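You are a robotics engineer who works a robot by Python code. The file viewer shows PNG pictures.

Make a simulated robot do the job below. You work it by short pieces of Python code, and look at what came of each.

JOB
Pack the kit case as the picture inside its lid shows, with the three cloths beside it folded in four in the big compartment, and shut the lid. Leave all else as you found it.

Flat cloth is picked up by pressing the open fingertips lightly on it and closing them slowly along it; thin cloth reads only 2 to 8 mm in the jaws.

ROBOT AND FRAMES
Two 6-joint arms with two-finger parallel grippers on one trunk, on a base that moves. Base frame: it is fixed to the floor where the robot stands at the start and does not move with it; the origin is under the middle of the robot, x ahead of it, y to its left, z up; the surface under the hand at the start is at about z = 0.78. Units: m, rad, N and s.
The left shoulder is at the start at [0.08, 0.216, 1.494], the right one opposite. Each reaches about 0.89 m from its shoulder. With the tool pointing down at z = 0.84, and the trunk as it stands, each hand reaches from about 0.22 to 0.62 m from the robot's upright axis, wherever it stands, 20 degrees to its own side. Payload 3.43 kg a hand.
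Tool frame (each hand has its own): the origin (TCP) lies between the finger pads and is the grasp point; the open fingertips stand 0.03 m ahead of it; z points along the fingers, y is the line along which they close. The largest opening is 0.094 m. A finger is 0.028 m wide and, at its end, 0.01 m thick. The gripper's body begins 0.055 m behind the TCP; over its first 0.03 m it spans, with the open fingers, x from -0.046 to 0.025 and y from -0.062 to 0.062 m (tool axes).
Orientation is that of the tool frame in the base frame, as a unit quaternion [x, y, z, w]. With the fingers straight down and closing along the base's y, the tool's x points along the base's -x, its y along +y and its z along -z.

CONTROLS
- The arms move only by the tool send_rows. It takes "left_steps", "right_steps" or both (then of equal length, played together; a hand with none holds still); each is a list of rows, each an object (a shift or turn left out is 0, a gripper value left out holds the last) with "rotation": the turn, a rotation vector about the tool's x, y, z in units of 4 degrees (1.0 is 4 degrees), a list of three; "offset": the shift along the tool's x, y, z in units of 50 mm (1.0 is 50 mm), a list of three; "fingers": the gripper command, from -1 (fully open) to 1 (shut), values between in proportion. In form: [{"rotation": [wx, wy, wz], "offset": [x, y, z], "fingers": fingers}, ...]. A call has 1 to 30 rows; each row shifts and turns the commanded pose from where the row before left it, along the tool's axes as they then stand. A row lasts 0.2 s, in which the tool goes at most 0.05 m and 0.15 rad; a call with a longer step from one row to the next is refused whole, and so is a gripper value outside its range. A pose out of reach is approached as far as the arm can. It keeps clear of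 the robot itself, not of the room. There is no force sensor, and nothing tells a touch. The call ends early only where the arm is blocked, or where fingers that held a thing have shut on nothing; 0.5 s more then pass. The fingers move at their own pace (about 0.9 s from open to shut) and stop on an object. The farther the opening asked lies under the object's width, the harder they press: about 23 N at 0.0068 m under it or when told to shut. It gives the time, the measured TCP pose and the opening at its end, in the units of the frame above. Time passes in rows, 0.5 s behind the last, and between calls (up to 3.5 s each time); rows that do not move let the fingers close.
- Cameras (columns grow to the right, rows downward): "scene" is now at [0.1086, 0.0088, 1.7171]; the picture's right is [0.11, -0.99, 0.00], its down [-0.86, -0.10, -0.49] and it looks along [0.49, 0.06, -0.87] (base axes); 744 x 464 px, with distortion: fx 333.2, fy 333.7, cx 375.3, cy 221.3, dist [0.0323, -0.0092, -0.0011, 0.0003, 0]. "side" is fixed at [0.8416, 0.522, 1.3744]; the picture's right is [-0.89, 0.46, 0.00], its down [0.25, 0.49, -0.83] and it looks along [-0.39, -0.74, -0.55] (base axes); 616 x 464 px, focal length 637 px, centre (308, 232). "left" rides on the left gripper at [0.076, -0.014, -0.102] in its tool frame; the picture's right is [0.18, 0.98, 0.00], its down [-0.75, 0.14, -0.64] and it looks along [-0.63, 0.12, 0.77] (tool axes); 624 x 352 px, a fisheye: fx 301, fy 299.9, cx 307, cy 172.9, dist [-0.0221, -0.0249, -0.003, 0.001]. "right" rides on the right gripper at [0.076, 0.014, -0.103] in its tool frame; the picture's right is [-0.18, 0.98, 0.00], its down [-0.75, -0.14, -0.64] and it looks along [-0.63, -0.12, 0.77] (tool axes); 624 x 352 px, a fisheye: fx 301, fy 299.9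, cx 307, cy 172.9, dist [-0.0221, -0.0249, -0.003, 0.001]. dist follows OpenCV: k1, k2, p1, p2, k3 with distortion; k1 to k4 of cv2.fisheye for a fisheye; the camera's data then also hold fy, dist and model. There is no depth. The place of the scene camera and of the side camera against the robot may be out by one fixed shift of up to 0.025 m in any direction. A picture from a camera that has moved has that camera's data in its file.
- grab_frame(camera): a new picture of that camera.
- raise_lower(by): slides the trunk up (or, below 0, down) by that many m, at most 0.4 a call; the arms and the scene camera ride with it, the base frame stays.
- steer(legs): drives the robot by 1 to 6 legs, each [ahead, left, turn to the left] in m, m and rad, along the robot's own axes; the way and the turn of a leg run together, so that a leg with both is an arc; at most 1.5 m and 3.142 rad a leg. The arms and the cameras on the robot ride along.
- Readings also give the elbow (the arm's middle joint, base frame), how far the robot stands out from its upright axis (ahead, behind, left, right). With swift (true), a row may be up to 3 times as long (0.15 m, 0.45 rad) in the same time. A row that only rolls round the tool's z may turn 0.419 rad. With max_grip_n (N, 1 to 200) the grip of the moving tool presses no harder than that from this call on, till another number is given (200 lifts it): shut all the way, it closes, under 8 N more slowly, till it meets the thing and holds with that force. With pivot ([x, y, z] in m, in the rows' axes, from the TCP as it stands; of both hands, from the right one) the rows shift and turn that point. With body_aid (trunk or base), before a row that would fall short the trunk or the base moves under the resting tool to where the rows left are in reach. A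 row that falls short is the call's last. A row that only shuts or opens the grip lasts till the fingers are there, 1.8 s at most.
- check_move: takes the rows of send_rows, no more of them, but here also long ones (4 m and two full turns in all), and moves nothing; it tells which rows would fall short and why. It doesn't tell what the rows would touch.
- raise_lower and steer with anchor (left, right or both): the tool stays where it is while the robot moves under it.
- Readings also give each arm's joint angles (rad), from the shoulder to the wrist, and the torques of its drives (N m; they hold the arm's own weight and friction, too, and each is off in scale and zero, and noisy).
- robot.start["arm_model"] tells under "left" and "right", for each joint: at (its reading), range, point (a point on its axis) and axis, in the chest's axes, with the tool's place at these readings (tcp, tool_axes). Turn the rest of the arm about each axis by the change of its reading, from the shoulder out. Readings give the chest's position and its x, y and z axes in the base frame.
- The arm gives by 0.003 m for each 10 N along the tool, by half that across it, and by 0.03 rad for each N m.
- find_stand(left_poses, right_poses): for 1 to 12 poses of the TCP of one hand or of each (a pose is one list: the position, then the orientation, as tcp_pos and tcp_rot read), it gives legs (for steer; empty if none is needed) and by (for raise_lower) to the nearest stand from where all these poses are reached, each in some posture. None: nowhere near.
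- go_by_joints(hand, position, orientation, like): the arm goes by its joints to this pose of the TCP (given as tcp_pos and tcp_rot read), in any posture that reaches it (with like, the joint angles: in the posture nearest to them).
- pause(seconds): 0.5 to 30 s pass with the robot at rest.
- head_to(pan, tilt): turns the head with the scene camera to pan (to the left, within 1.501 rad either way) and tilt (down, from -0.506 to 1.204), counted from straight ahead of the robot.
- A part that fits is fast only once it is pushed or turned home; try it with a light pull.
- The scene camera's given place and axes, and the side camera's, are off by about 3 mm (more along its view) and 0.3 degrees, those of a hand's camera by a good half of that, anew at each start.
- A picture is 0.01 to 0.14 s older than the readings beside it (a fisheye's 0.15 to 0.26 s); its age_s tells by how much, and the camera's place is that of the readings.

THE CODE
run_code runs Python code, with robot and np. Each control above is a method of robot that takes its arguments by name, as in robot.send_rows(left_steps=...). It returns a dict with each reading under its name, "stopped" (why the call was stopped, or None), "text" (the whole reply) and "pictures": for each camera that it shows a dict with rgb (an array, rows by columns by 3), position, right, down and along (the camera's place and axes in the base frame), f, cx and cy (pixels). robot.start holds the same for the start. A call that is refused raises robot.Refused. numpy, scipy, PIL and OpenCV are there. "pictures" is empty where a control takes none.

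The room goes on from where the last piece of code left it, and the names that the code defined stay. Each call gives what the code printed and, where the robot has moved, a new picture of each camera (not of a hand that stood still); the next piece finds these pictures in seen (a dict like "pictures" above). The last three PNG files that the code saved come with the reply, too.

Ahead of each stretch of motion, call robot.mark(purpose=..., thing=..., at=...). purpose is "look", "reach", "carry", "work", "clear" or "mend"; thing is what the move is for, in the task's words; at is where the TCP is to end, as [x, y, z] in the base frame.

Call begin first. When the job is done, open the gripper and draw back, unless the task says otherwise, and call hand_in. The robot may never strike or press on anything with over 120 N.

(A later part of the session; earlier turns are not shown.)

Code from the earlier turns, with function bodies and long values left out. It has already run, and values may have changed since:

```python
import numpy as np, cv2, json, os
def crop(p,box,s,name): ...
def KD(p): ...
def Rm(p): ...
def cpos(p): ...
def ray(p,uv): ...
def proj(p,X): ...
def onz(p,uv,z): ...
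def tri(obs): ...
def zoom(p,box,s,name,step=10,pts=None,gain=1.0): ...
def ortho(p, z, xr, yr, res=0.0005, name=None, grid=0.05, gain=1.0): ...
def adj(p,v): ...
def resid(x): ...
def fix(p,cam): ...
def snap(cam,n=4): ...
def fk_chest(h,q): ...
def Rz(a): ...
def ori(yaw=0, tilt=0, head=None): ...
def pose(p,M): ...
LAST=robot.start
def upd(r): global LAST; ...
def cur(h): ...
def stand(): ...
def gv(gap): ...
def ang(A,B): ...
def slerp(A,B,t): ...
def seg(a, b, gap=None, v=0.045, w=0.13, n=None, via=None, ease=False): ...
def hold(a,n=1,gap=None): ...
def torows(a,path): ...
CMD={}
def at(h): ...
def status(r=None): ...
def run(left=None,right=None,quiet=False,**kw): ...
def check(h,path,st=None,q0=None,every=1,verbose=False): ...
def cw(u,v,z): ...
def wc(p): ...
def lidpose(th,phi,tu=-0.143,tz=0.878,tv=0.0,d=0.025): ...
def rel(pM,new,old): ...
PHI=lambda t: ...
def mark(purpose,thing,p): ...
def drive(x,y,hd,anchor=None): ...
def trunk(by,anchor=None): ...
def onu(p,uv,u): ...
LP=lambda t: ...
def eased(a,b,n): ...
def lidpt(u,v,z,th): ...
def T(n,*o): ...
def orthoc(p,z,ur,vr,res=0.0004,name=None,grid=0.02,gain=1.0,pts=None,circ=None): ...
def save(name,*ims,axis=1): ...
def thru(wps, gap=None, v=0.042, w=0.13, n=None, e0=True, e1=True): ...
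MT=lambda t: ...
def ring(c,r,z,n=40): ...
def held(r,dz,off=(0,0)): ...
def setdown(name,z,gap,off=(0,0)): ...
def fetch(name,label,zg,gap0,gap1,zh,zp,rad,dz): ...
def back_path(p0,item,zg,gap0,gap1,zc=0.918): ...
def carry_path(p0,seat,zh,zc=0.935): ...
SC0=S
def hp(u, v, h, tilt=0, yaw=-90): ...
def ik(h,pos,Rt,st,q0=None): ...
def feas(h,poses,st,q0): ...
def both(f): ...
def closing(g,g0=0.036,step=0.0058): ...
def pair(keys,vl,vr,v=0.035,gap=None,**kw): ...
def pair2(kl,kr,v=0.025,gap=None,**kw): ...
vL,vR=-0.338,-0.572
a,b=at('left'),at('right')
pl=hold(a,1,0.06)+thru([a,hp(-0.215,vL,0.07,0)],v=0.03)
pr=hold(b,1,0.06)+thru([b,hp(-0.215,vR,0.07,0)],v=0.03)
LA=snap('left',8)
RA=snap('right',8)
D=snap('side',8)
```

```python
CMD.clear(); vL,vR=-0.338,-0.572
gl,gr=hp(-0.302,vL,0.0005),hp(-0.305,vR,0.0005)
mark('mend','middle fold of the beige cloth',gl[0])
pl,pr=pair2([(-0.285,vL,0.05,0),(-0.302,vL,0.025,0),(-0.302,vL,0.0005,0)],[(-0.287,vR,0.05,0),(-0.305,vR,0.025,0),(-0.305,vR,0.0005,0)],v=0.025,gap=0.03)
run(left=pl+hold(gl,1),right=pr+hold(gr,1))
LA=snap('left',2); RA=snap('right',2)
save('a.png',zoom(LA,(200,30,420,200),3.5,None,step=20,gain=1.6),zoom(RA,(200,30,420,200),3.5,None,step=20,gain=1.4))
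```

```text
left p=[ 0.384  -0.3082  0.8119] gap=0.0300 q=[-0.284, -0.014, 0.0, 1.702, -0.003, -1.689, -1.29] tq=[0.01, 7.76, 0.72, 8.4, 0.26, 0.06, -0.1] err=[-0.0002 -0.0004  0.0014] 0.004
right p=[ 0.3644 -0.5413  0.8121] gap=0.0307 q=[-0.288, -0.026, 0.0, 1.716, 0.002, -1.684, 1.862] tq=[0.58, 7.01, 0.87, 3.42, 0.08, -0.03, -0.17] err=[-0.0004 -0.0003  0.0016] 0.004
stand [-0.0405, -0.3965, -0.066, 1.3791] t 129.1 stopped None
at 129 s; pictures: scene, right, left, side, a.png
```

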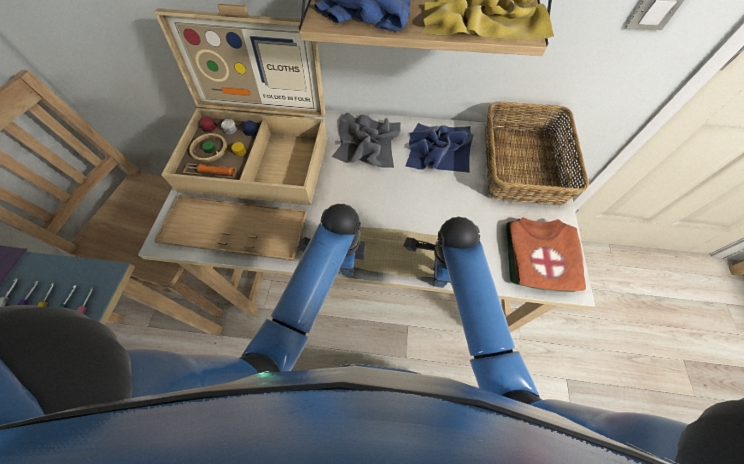

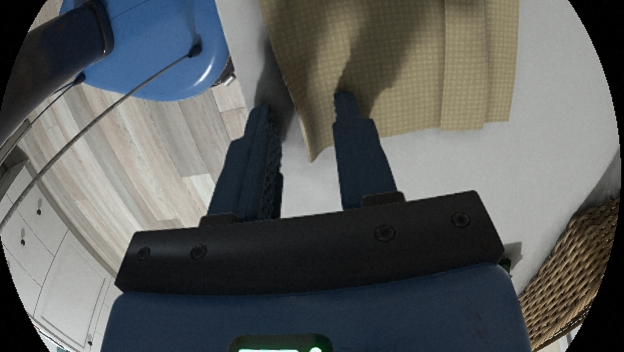

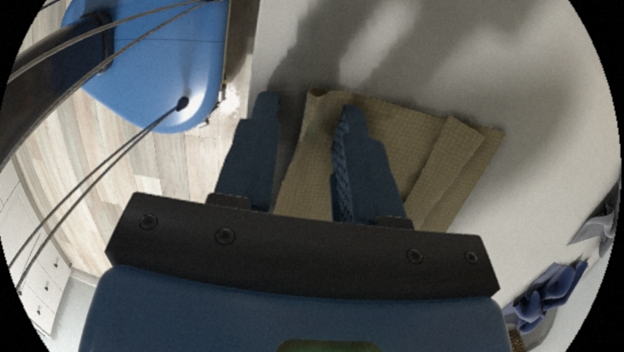

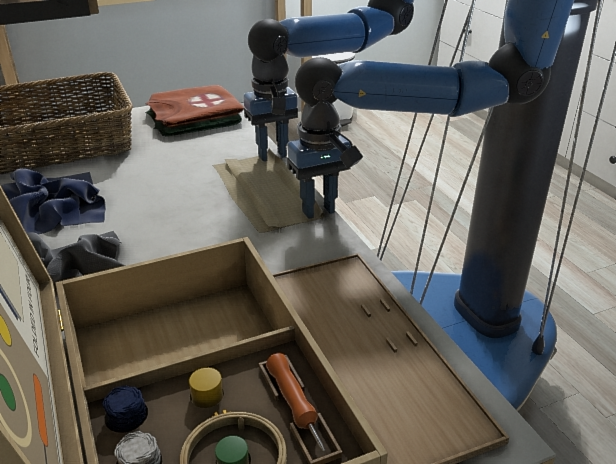

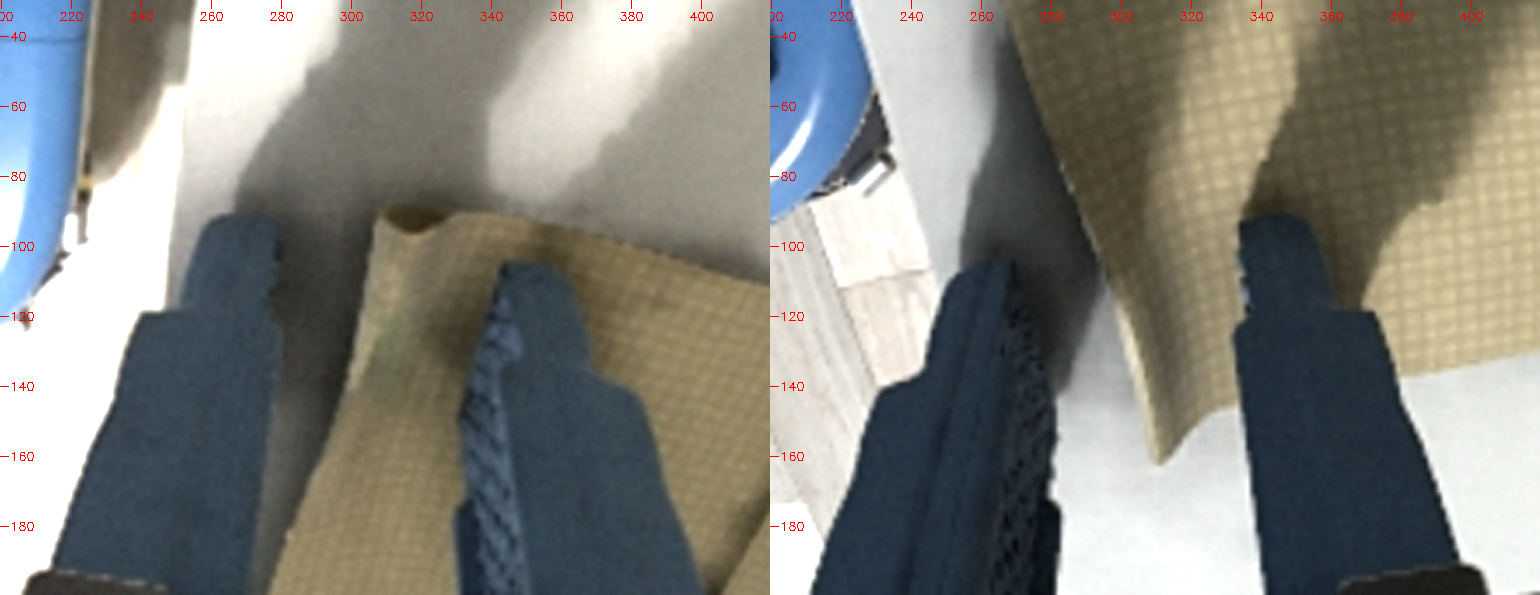

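```python
run(left=closing(gl,0.03),right=closing(gr,0.03))
print(LAST['left_finger_gap'],LAST['right_finger_gap'])
LA=snap('left',2); RA=snap('right',2)
save('b.png',zoom(LA,(200,30,420,200),3.5,None,step=20,gain=1.6),zoom(RA,(200,30,420,200),3.5,None,step=20,gain=1.4))
assert min(LAST['left_finger_gap'],LAST['right_finger_gap'])>0.0012
pl,pr=pair([(-0.285,0.04,0),(-0.24,0.10,8),(-0.195,0.145,12)],vL,vR,v=0.028)
check('left',pl); check('right',pr)
run(left=pl,right=pr)
D=snap('side',3); LA=snap('left',2); RA=snap('right',2)
zoom(D,(150,70,350,260),5,'a.png',step=20,gain=1.5)
save('c.png',zoom(LA,(200,0,420,170),3.5,None,step=20,gain=1.6),zoom(RA,(200,0,420,170),3.5,None,step=20,gain=1.4))
```

```text
left p=[ 0.3835 -0.3085  0.8119] gap=0.0033 q=[-0.284, -0.017, 0.0, 1.707, 0.0, -1.686, -1.286] tq=[0.47, 9.48, 0.77, 9.77, 0.15, 0.45, -0.06] err=[-0.0007 -0.0007  0.0014] 0.003
right p=[ 0.3639 -0.5412  0.8121] gap=0.0026 q=[-0.29, -0.028, 0.0, 1.717, 0.002, -1.688, 1.864] tq=[0.63, 7.52, 0.74, 3.89, 0.05, 0.18, -0.2] err=[-0.0009 -0.0002  0.0016] 0.004
stand [-0.0405, -0.3965, -0.066, 1.379] t 135.7 stopped None
0.0033 0.0026
left rows 8 worst 0.0000 qmin [-0.28  0.    0.    1.73 -0.05 -1.87 -1.35] qmax [-0.25  0.21  0.    1.88  0.   -1.73 -1.29] elbow zmin 1.02 max dq 0.07
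right rows 8 worst 0.0000 qmin [-0.28 -0.    0.    1.73 -0.05 -1.88  1.8 ] qmax [-0.24  0.21  0.    1.88 -0.   -1.73  1.85] elbow zmin 1.02 max dq 0.07
left p=[ 0.4847 -0.3155  0.9536] gap=0.0022 q=[-0.246, 0.209, 0.0, 1.869, -0.056, -1.876, -1.347] tq=[1.23, 14.08, 1.03, 10.87, 0.09, 0.39, -0.12] err=[ 0.     -0.0007 -0.0007] 0.004
right p=[ 0.4687 -0.5491  0.9542] gap=0.0022 q=[-0.246, 0.211, 0.0, 1.869, -0.054, -1.881, 1.796] tq=[0.5, 11.77, 0.82, 4.63, -0.13, 0.38, -0.16] err=[ 0.0003 -0.0008 -0.0001] 0.005
stand [-0.0405, -0.3965, -0.066, 1.3789] t 137.8 stopped None
at 138 s; pictures: scene, right, left, side, b.png, a.png, c.png
```

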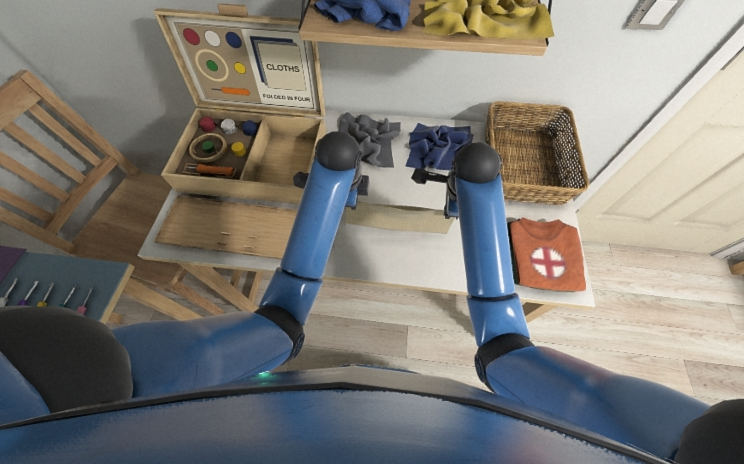

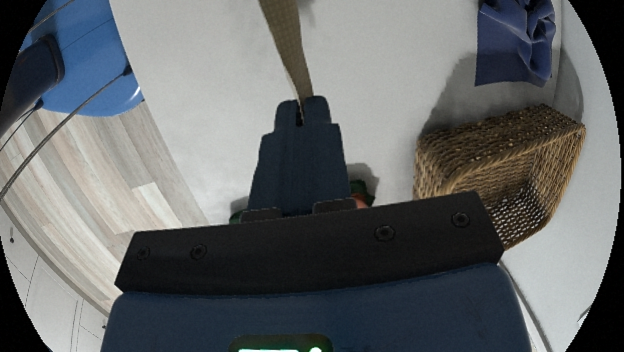

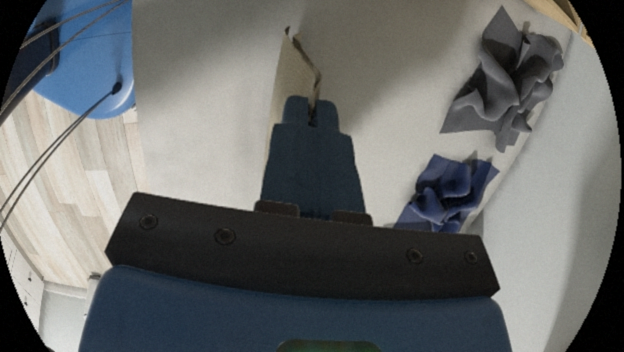

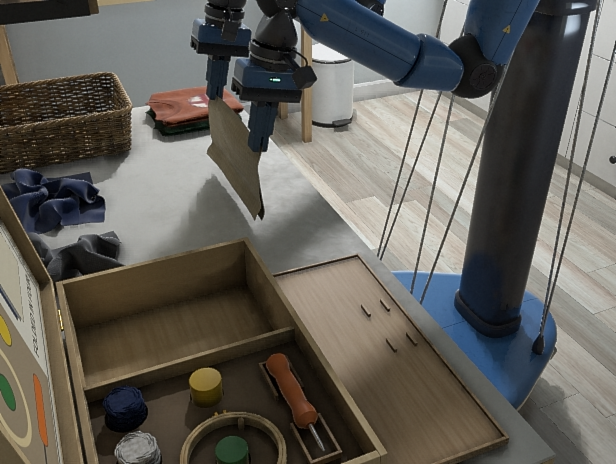

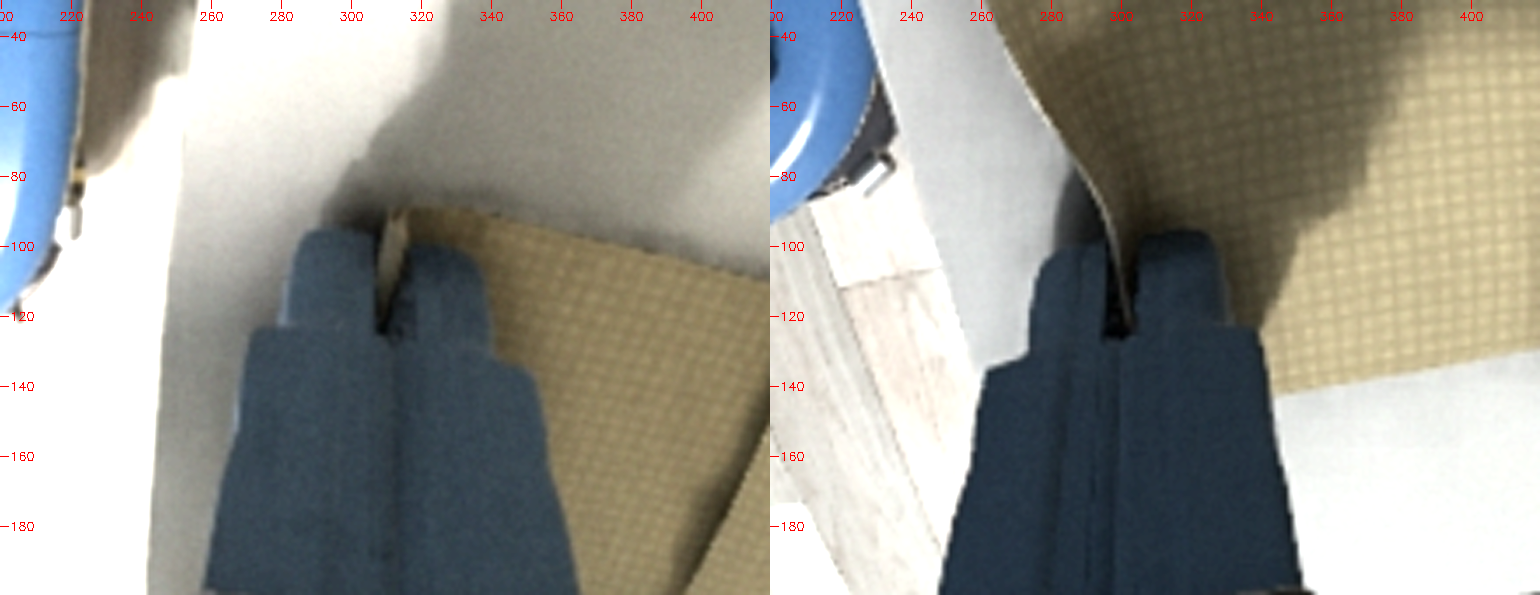

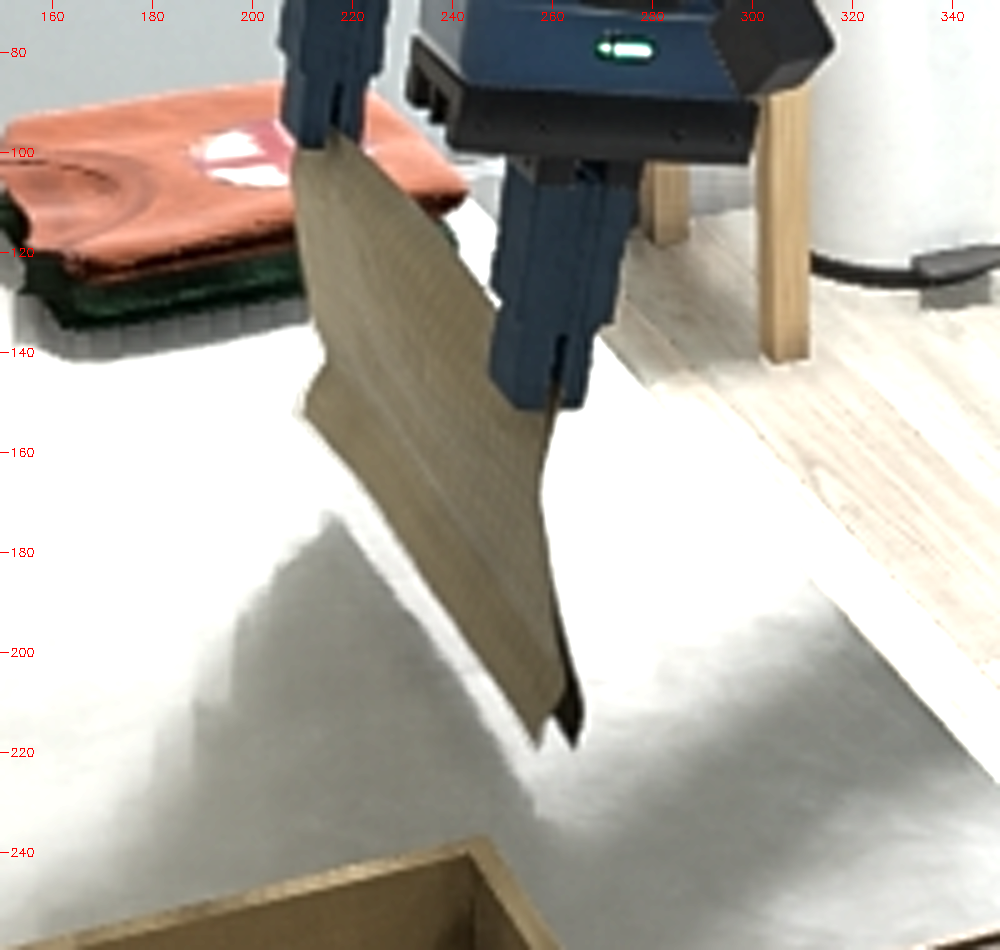

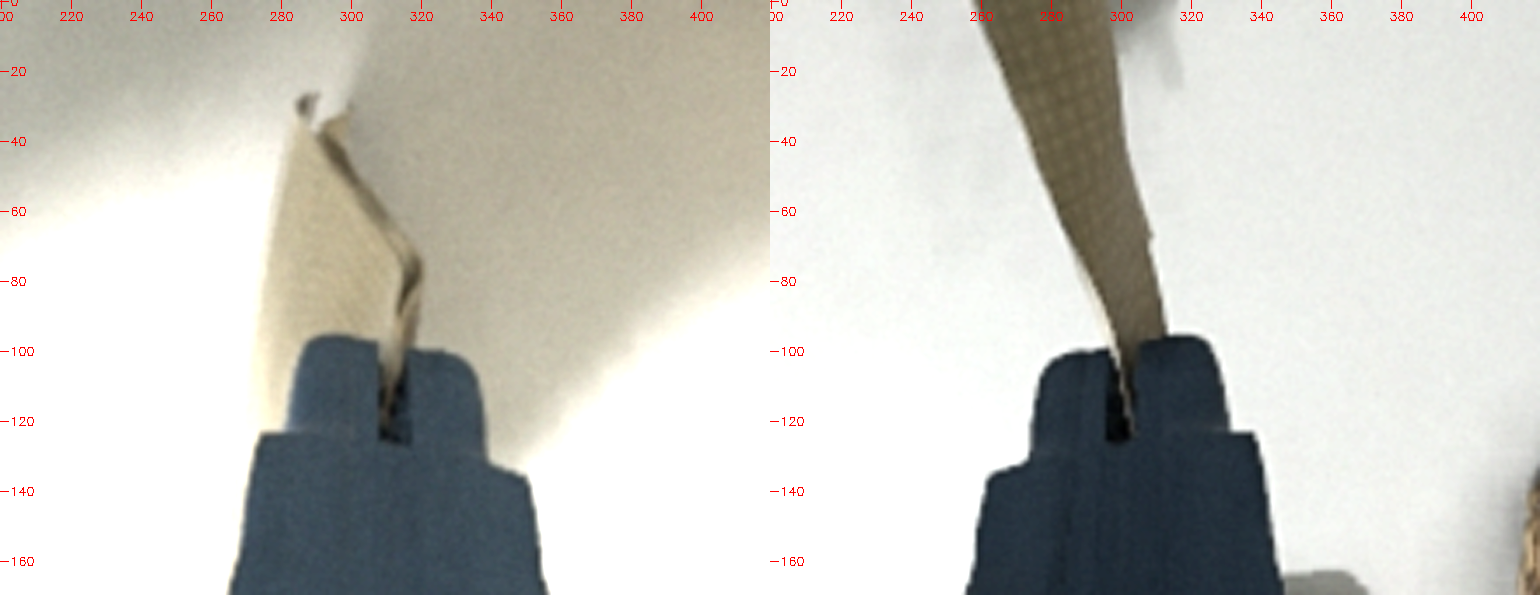

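```python
X=T('bl near',(D,(264,219.3)),(LA,(289,25.5))); X2=T('bl far',(D,(257.3,219)),(LA,(299,29)))
Lh=0.145-(X[2]-0.781); print('hang',Lh)
pl,pr=pair([(-0.194,Lh+0.002,12),(-0.214,Lh-0.011,12),(-0.255,Lh-0.052,12),(-0.292,0.02,14),(-0.298,0.008,15)],vL,vR,v=0.018)
check('left',pl); check('right',pr)
mark('work','lay the halved beige cloth down',pl[-1][0])
run(left=pl,right=pr)
D=snap('side',3); LA=snap('left',2); RA=snap('right',2)
zoom(D,(200,130,350,250),6,'a.png',step=20,gain=1.5)
save('c.png',zoom(LA,(260,30,520,200),3,None,step=20,gain=1.6),zoom(RA,(260,0,520,170),3,None,step=20,gain=1.4))
```

```text
bl near [ 0.4949 -0.2921  0.8099] [-0.1927 -0.3146  0.8099] [[-0.8, -0.2], [-1.2, -0.9]]
bl far [ 0.5042 -0.2951  0.8112] [-0.1832 -0.3169  0.8112] [[-0.1, -0.1], [-0.1, -0.1]]
hang 0.11612559605756187
left rows 12 worst 0.0000 qmin [-0.34 -0.16  0.    1.81 -0.09 -1.84 -1.35] qmax [-0.25  0.2   0.    1.87 -0.05 -1.44 -1.24] elbow zmin 1.01 max dq 0.06
right rows 12 worst 0.0000 qmin [-0.34 -0.16  0.    1.81 -0.09 -1.84  1.8 ] qmax [-0.24  0.2   0.    1.87 -0.05 -1.44  1.91] elbow zmin 1.01 max dq 0.06
left p=[ 0.3799 -0.3077  0.8168] gap=0.0022 q=[-0.339, -0.164, 0.0, 1.85, -0.089, -1.443, -1.234] tq=[1.04, 7.34, 0.54, 10.84, 0.08, 0.57, -0.15] err=[-0.0005 -0.0002 -0.0002] 0.005
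right p=[ 0.3638 -0.5418  0.8167] gap=0.0022 q=[-0.339, -0.168, 0.0, 1.852, -0.084, -1.436, 1.913] tq=[0.87, 6.12, 0.57, 5.04, -0.1, 0.2, -0.18] err=[-0.0003 -0.0008 -0.0003] 0.004
stand [-0.0405, -0.3965, -0.066, 1.379] t 141.3 stopped None
at 141 s; pictures: scene, right, left, side, a.png, c.png
```

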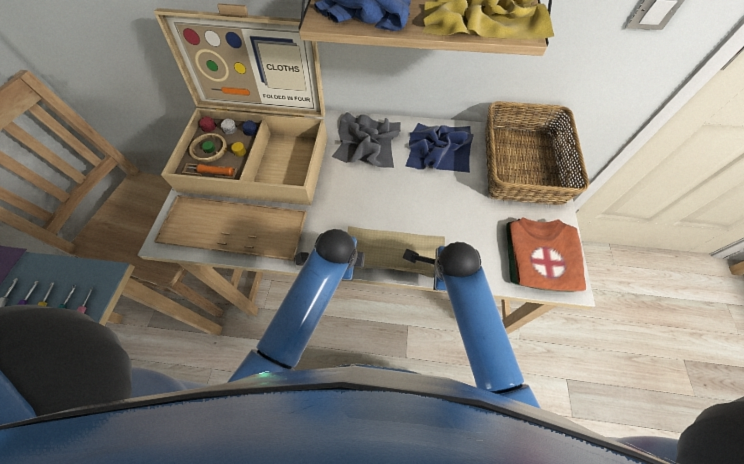

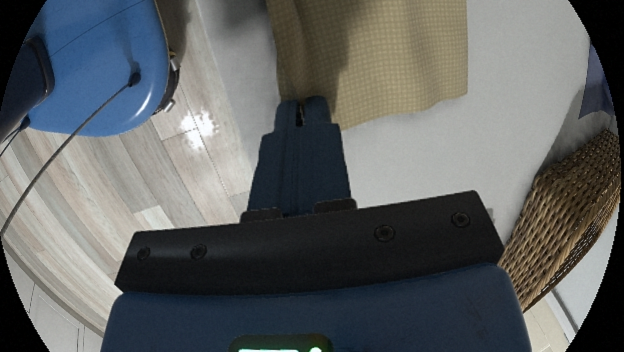

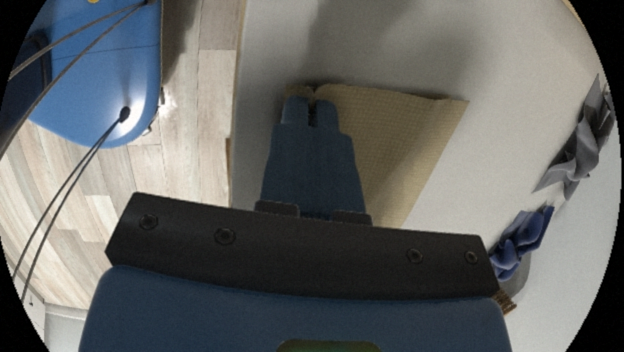

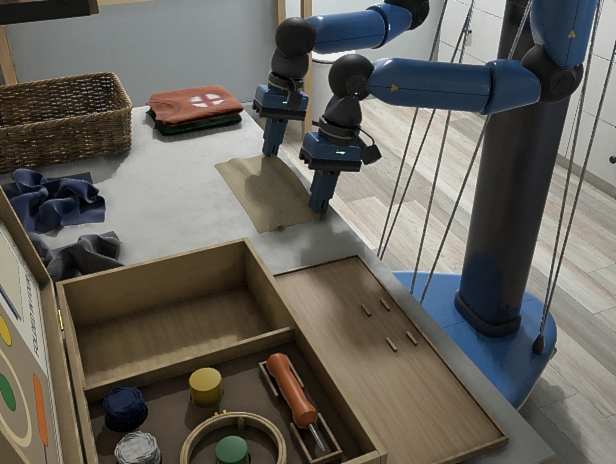

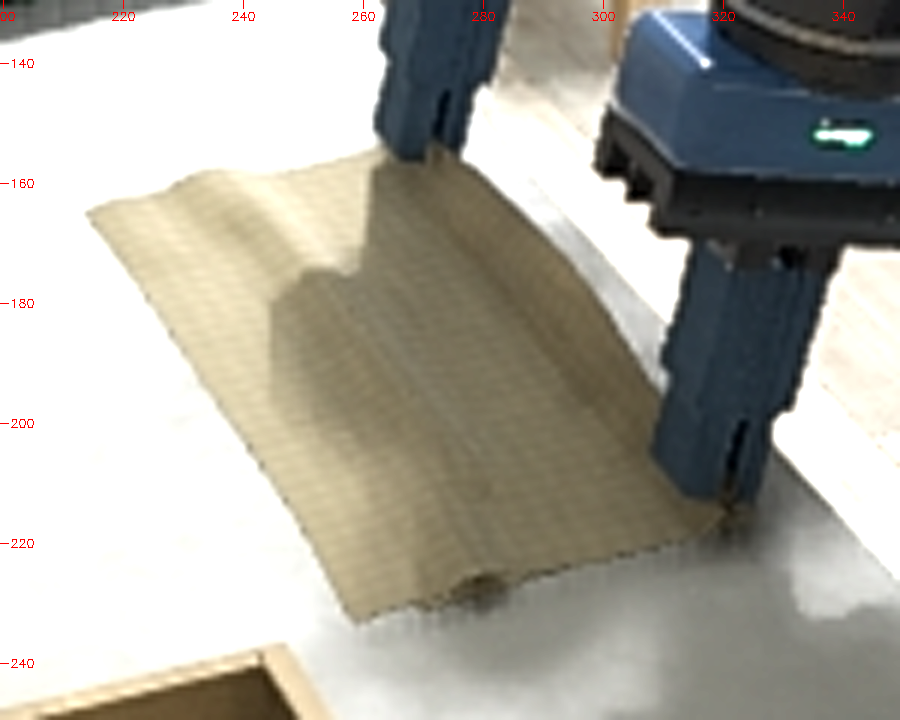

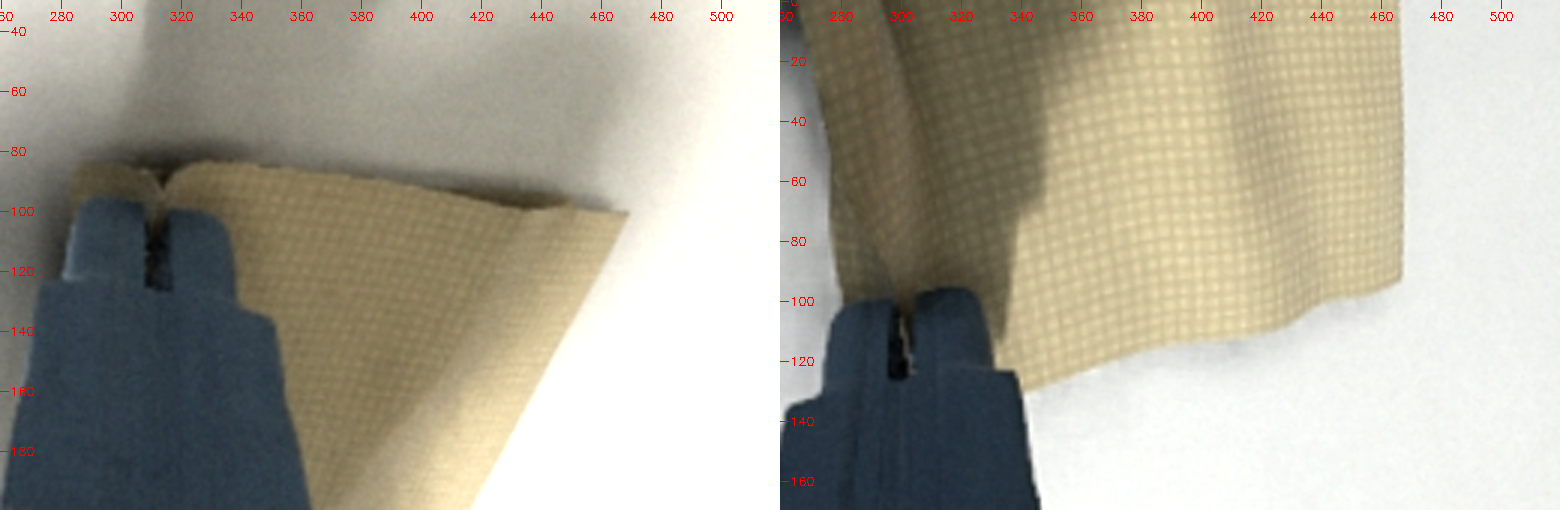

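```python
D=snap('side',8); LA=snap('left',8); RA=snap('right',8)
save('a.png',orthoc(LA,0.782,(-0.33,-0.17),(-0.40,-0.30),0.00017,grid=0.01,gain=1.7),orthoc(RA,0.782,(-0.33,-0.17),(-0.61,-0.51),0.00017,grid=0.01,gain=1.3))
save('b.png',zoom(D,(250,200,335,240),14,None,step=10,gain=2.2),zoom(LA,(390,80,475,115),14,None,step=10,gain=1.8),axis=0)
```

```text
at 141 s; pictures: a.png, b.png
```

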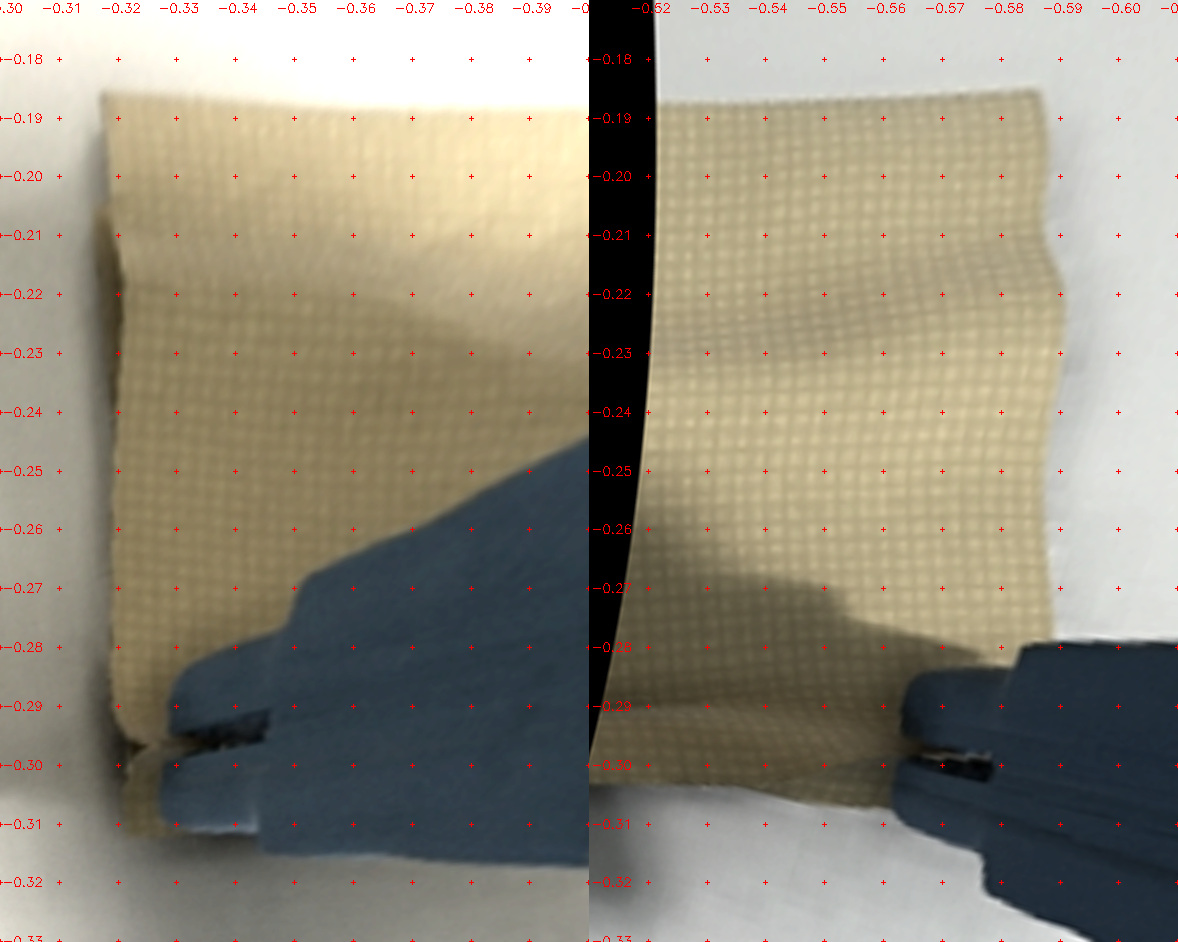

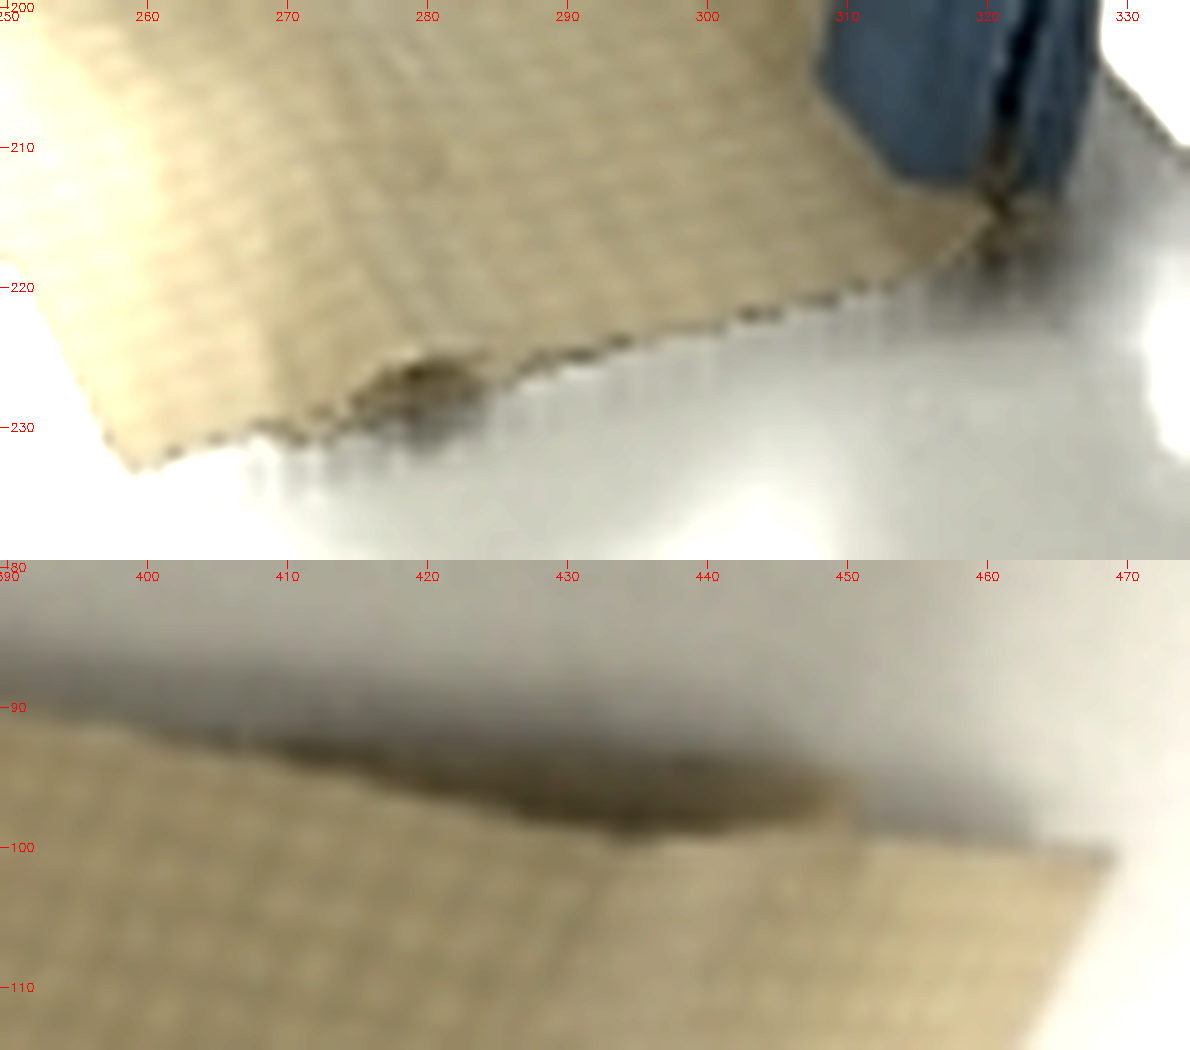

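```python
b=cw(-0.52,-0.47,0); STC=[b[0],b[1],np.radians(-4),1.379]
a,b=at('left'),at('right')
hl,hr=hp(0.045,-0.478,0.07,5,-98),hp(0.045,-0.632,0.07,5,-91)
pl=hold(a,1,0.045)+thru([a,hp(-0.295,vL,0.04,10),rel(hl,STC,stand())]); pr=thru([b,hp(-0.295,vR,0.04,10),rel(hr,STC,stand())],n=len(pl)-1); pr=hold(b,1,0.045)+pr
pl[3:]=[(x[0],x[1],0.036) for x in pl[3:]]; pr[3:]=[(x[0],x[1],0.036) for x in pr[3:]]
check('left',pl); check('right',pr)
print(robot.check_move(left_steps=torows(at('left'),pl),right_steps=torows(at('right'),pr))['text'])
mark('reach','near corners of the blue cloth',hp(0.074,-0.48,0)[0])
run(left=pl,right=pr)
D=snap('side',3); zoom(D,(200,130,350,250),5,'b.png',step=20,gain=1.4)
drive(*STC[:3])
```

```text
left rows 8 worst 0.0000 qmin [-0.45 -0.16  0.    1.26 -0.09 -1.76 -1.28] qmax [-0.32  0.47  0.    1.89 -0.04 -1.44 -1.24] elbow zmin 1.01 max dq 0.15
right rows 8 worst 0.0000 qmin [-0.34 -0.16  0.    1.48 -0.09 -1.76  1.7 ] qmax [-0.11  0.32  0.    1.89 -0.01 -1.44  1.91] elbow zmin 1.02 max dq 0.14
every row is in reach
left p=[ 0.5199 -0.4424  0.8793] gap=0.0366 q=[-0.449, 0.464, 0.0, 1.262, -0.038, -1.648, -1.264] tq=[1.28, 18.15, 0.47, 10.61, 0.03, 0.18, -0.12] err=[-0.0002 -0.0008 -0.0006] 0.004
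right p=[ 0.5101 -0.5958  0.8792] gap=0.0355 q=[-0.115, 0.323, 0.0, 1.478, -0.007, -1.716, 1.702] tq=[0.35, 13.83, 0.76, 4.91, -0.09, 0.22, -0.12] err=[ 0.0001 -0.0006 -0.0007] 0.004
stand [-0.0405, -0.3965, -0.066, 1.379] t 144.1 stopped None
left p=[ 0.7145 -0.4731  0.8797] gap=0.0366 q=[-0.447, 0.463, 0.0, 1.262, -0.038, -1.649, -1.264] tq=[0.39, 18.47, 0.86, 10.47, 0.14, 0.4, -0.09]
right p=[ 0.7034 -0.6269  0.8799] gap=0.0355 q=[-0.115, 0.321, 0.0, 1.482, -0.007, -1.717, 1.702] tq=[0.59, 13.85, 0.76, 4.94, -0.02, 0.21, -0.14]
stand [0.1566, -0.4257, -0.073, 1.379] t 146.7 stopped None
at 147 s; pictures: scene, right, left, side, b.png
```

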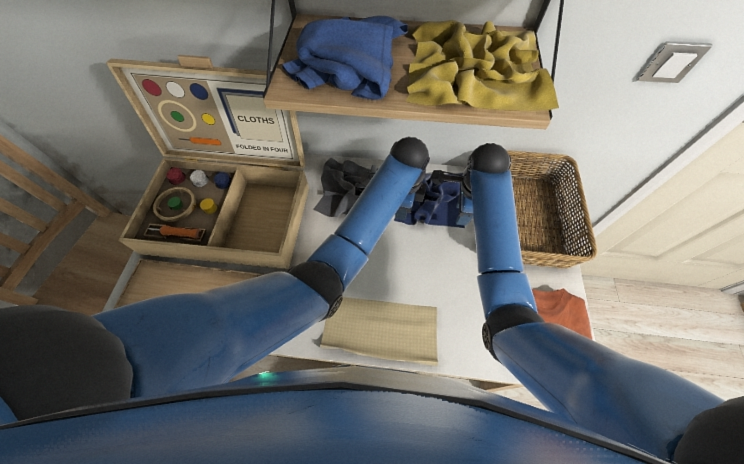

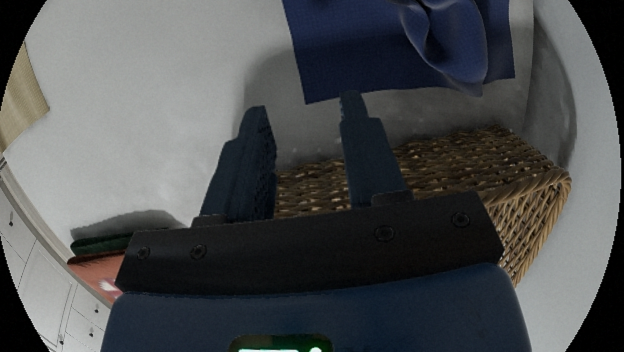

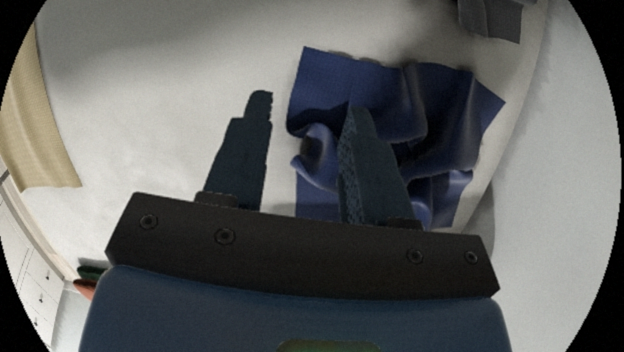

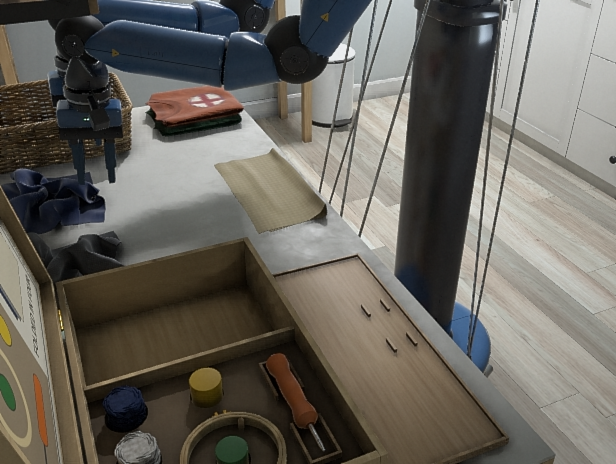

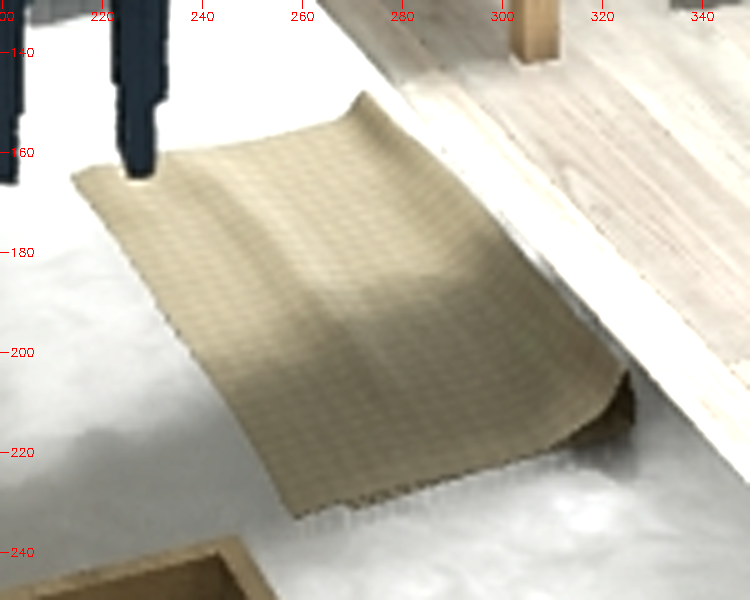

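```python
LA=snap('left',4); RA=snap('right',4); S=snap('scene',4)
save('a.png',orthoc(LA,0.781,(0.01,0.17),(-0.56,-0.43),0.0002,grid=0.01,gain=1.9),orthoc(RA,0.781,(0.01,0.17),(-0.72,-0.58),0.0002,grid=0.01,gain=2.2))
orthoc(S,0.781,(-0.36,-0.14),(-0.65,-0.27),0.0004,'b.png',grid=0.02)
T('rim',(RA,(566,178)),(S,(519,153)))
print(wc(cur('left')[0]),wc(cur('right')[0]))
```

```text
rim [ 0.9813 -0.8218  0.8053] [ 0.3295 -0.8091  0.8053] [[-13.8, 7.5], [-4.6, -6.3]]
[ 0.0391 -0.4798  0.8797] [ 0.0387 -0.634   0.8799]
at 147 s; pictures: a.png, b.png
```

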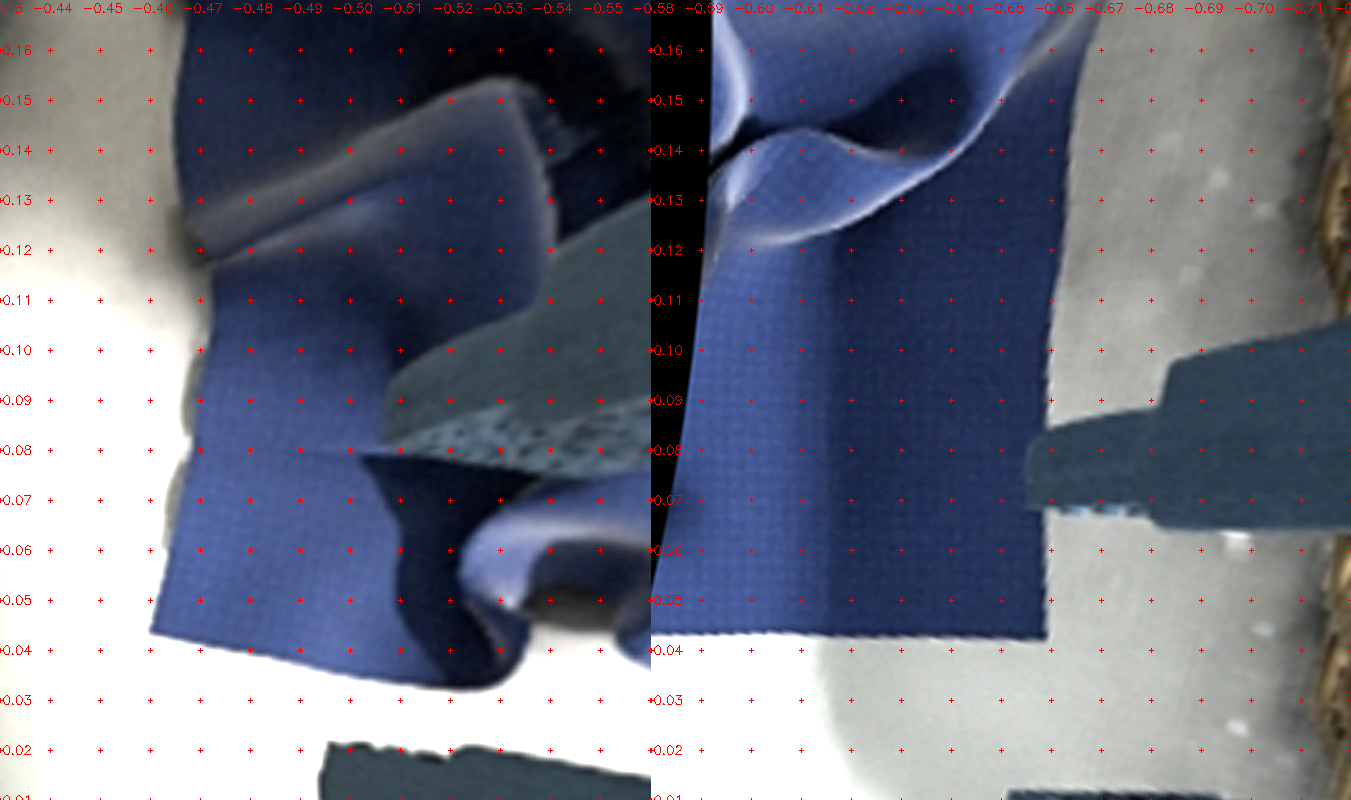

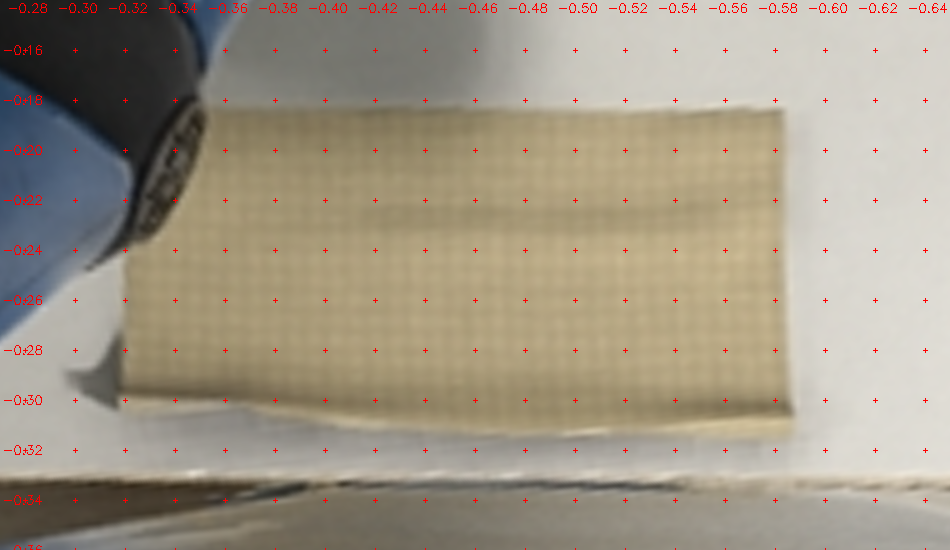

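```python
T('rim far-left',(S,(511,154)),(SC0,(579,146)))
print([wc(x) for x in onz(S,[(516,200),(520,235)],0.88)])
zoom(S,(480,140,600,275),6,'a.png',step=10,gain=1.3)
CMD.clear()
gl,gr=hp(0.069,-0.481,-0.001,0,-101),hp(0.071,-0.630,-0.001,0,-93)
pl,pr=pair2([(0.067,-0.481,0.03,0,-101),(0.069,-0.481,-0.001,0,-101)],[(0.069,-0.630,0.03,0,-93),(0.071,-0.630,-0.001,0,-93)],v=0.022,gap=0.036)
check('left',pl); check('right',pr)
print(robot.check_move(left_steps=torows(at('left'),pl),right_steps=torows(at('right'),pr))['text'])
```

```text
rim far-left [ 1.1064 -0.8895  0.6391] [ 0.4591 -0.8679  0.6391] [[-0.1, -1.8], [0.0, 1.8]]
[array([ 0.0808, -0.7633,  0.88  ]), array([-0.0187, -0.7629,  0.88  ])]
left rows 5 worst 0.0000 qmin [-0.44  0.51  0.    0.68 -0.02 -1.62 -1.35] qmax [-0.41  0.67  0.    1.16  0.   -1.35 -1.29] elbow zmin 1.08 max dq 0.18
right rows 5 worst 0.0000 qmin [-0.12  0.36  0.    1.   -0.01 -1.7   1.71] qmax [-0.11  0.49  0.    1.39 -0.   -1.49  1.73] elbow zmin 1.05 max dq 0.15
every row is in reach
at 147 s; pictures: scene, side, a.png
```

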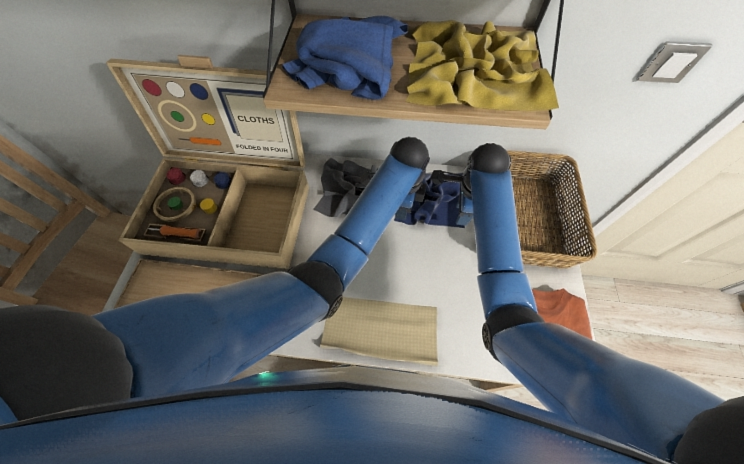

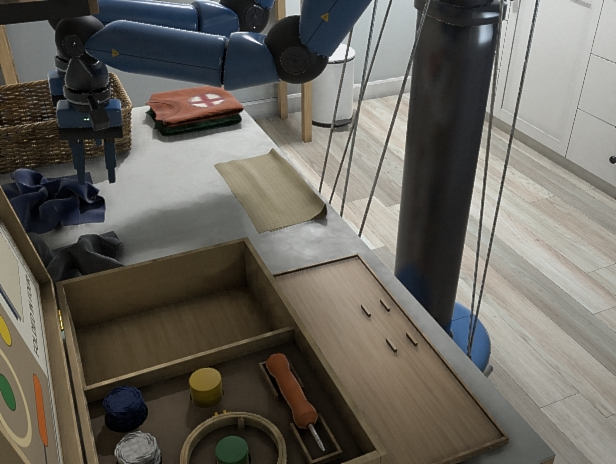

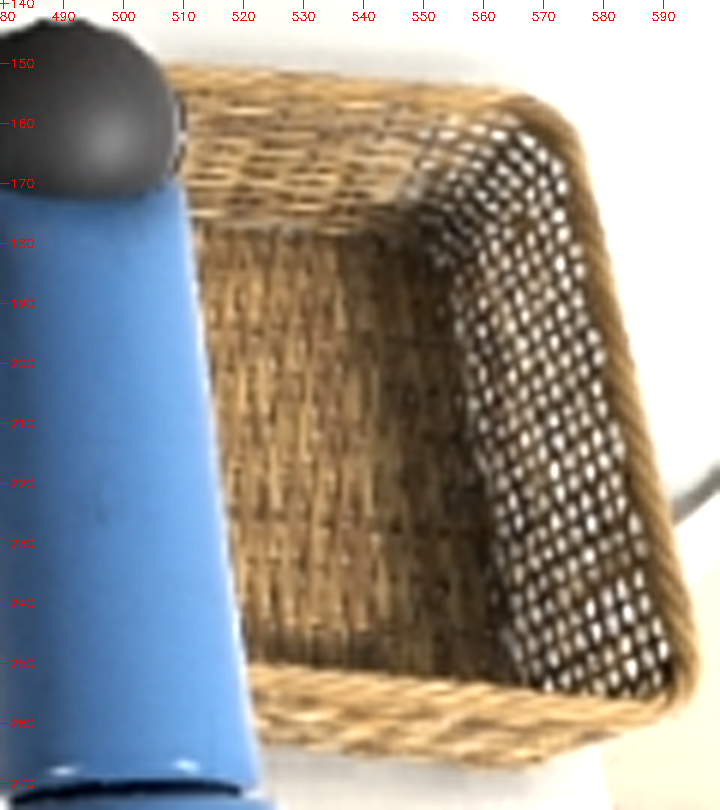

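```python
T('rim far-left',(RA,(567,181)),(SC0,(578,149)))
run(left=pl,right=pr)
LA=snap('left',2); RA=snap('right',2)
save('a.png',zoom(LA,(200,30,420,200),3.5,None,step=20,gain=2),zoom(RA,(200,30,420,200),3.5,None,step=20,gain=2))
```

```text
rim far-left [ 0.8714 -0.6955  0.8919] [ 0.2111 -0.6907  0.8919] [[-0.9, 0.9], [-0.3, -0.3]]
left p=[ 0.7448 -0.4768  0.8119] gap=0.0363 q=[-0.412, 0.675, 0.0, 0.682, -0.002, -1.353, -1.342] tq=[0.5, 17.42, 0.81, 8.07, 0.26, 0.19, -0.04] err=[ 0.0005 -0.0005  0.0029] 0.007
right p=[ 0.7366 -0.6254  0.8113] gap=0.0355 q=[-0.113, 0.494, 0.0, 0.997, -0.002, -1.491, 1.733] tq=[0.34, 13.92, 0.7, 2.99, 0.12, -0.06, -0.15] err=[ 0.0007 -0.0003  0.0023] 0.004
stand [0.1567, -0.4258, -0.073, 1.3792] t 148.2 stopped None
at 148 s; pictures: scene, right, left, side, a.png
```

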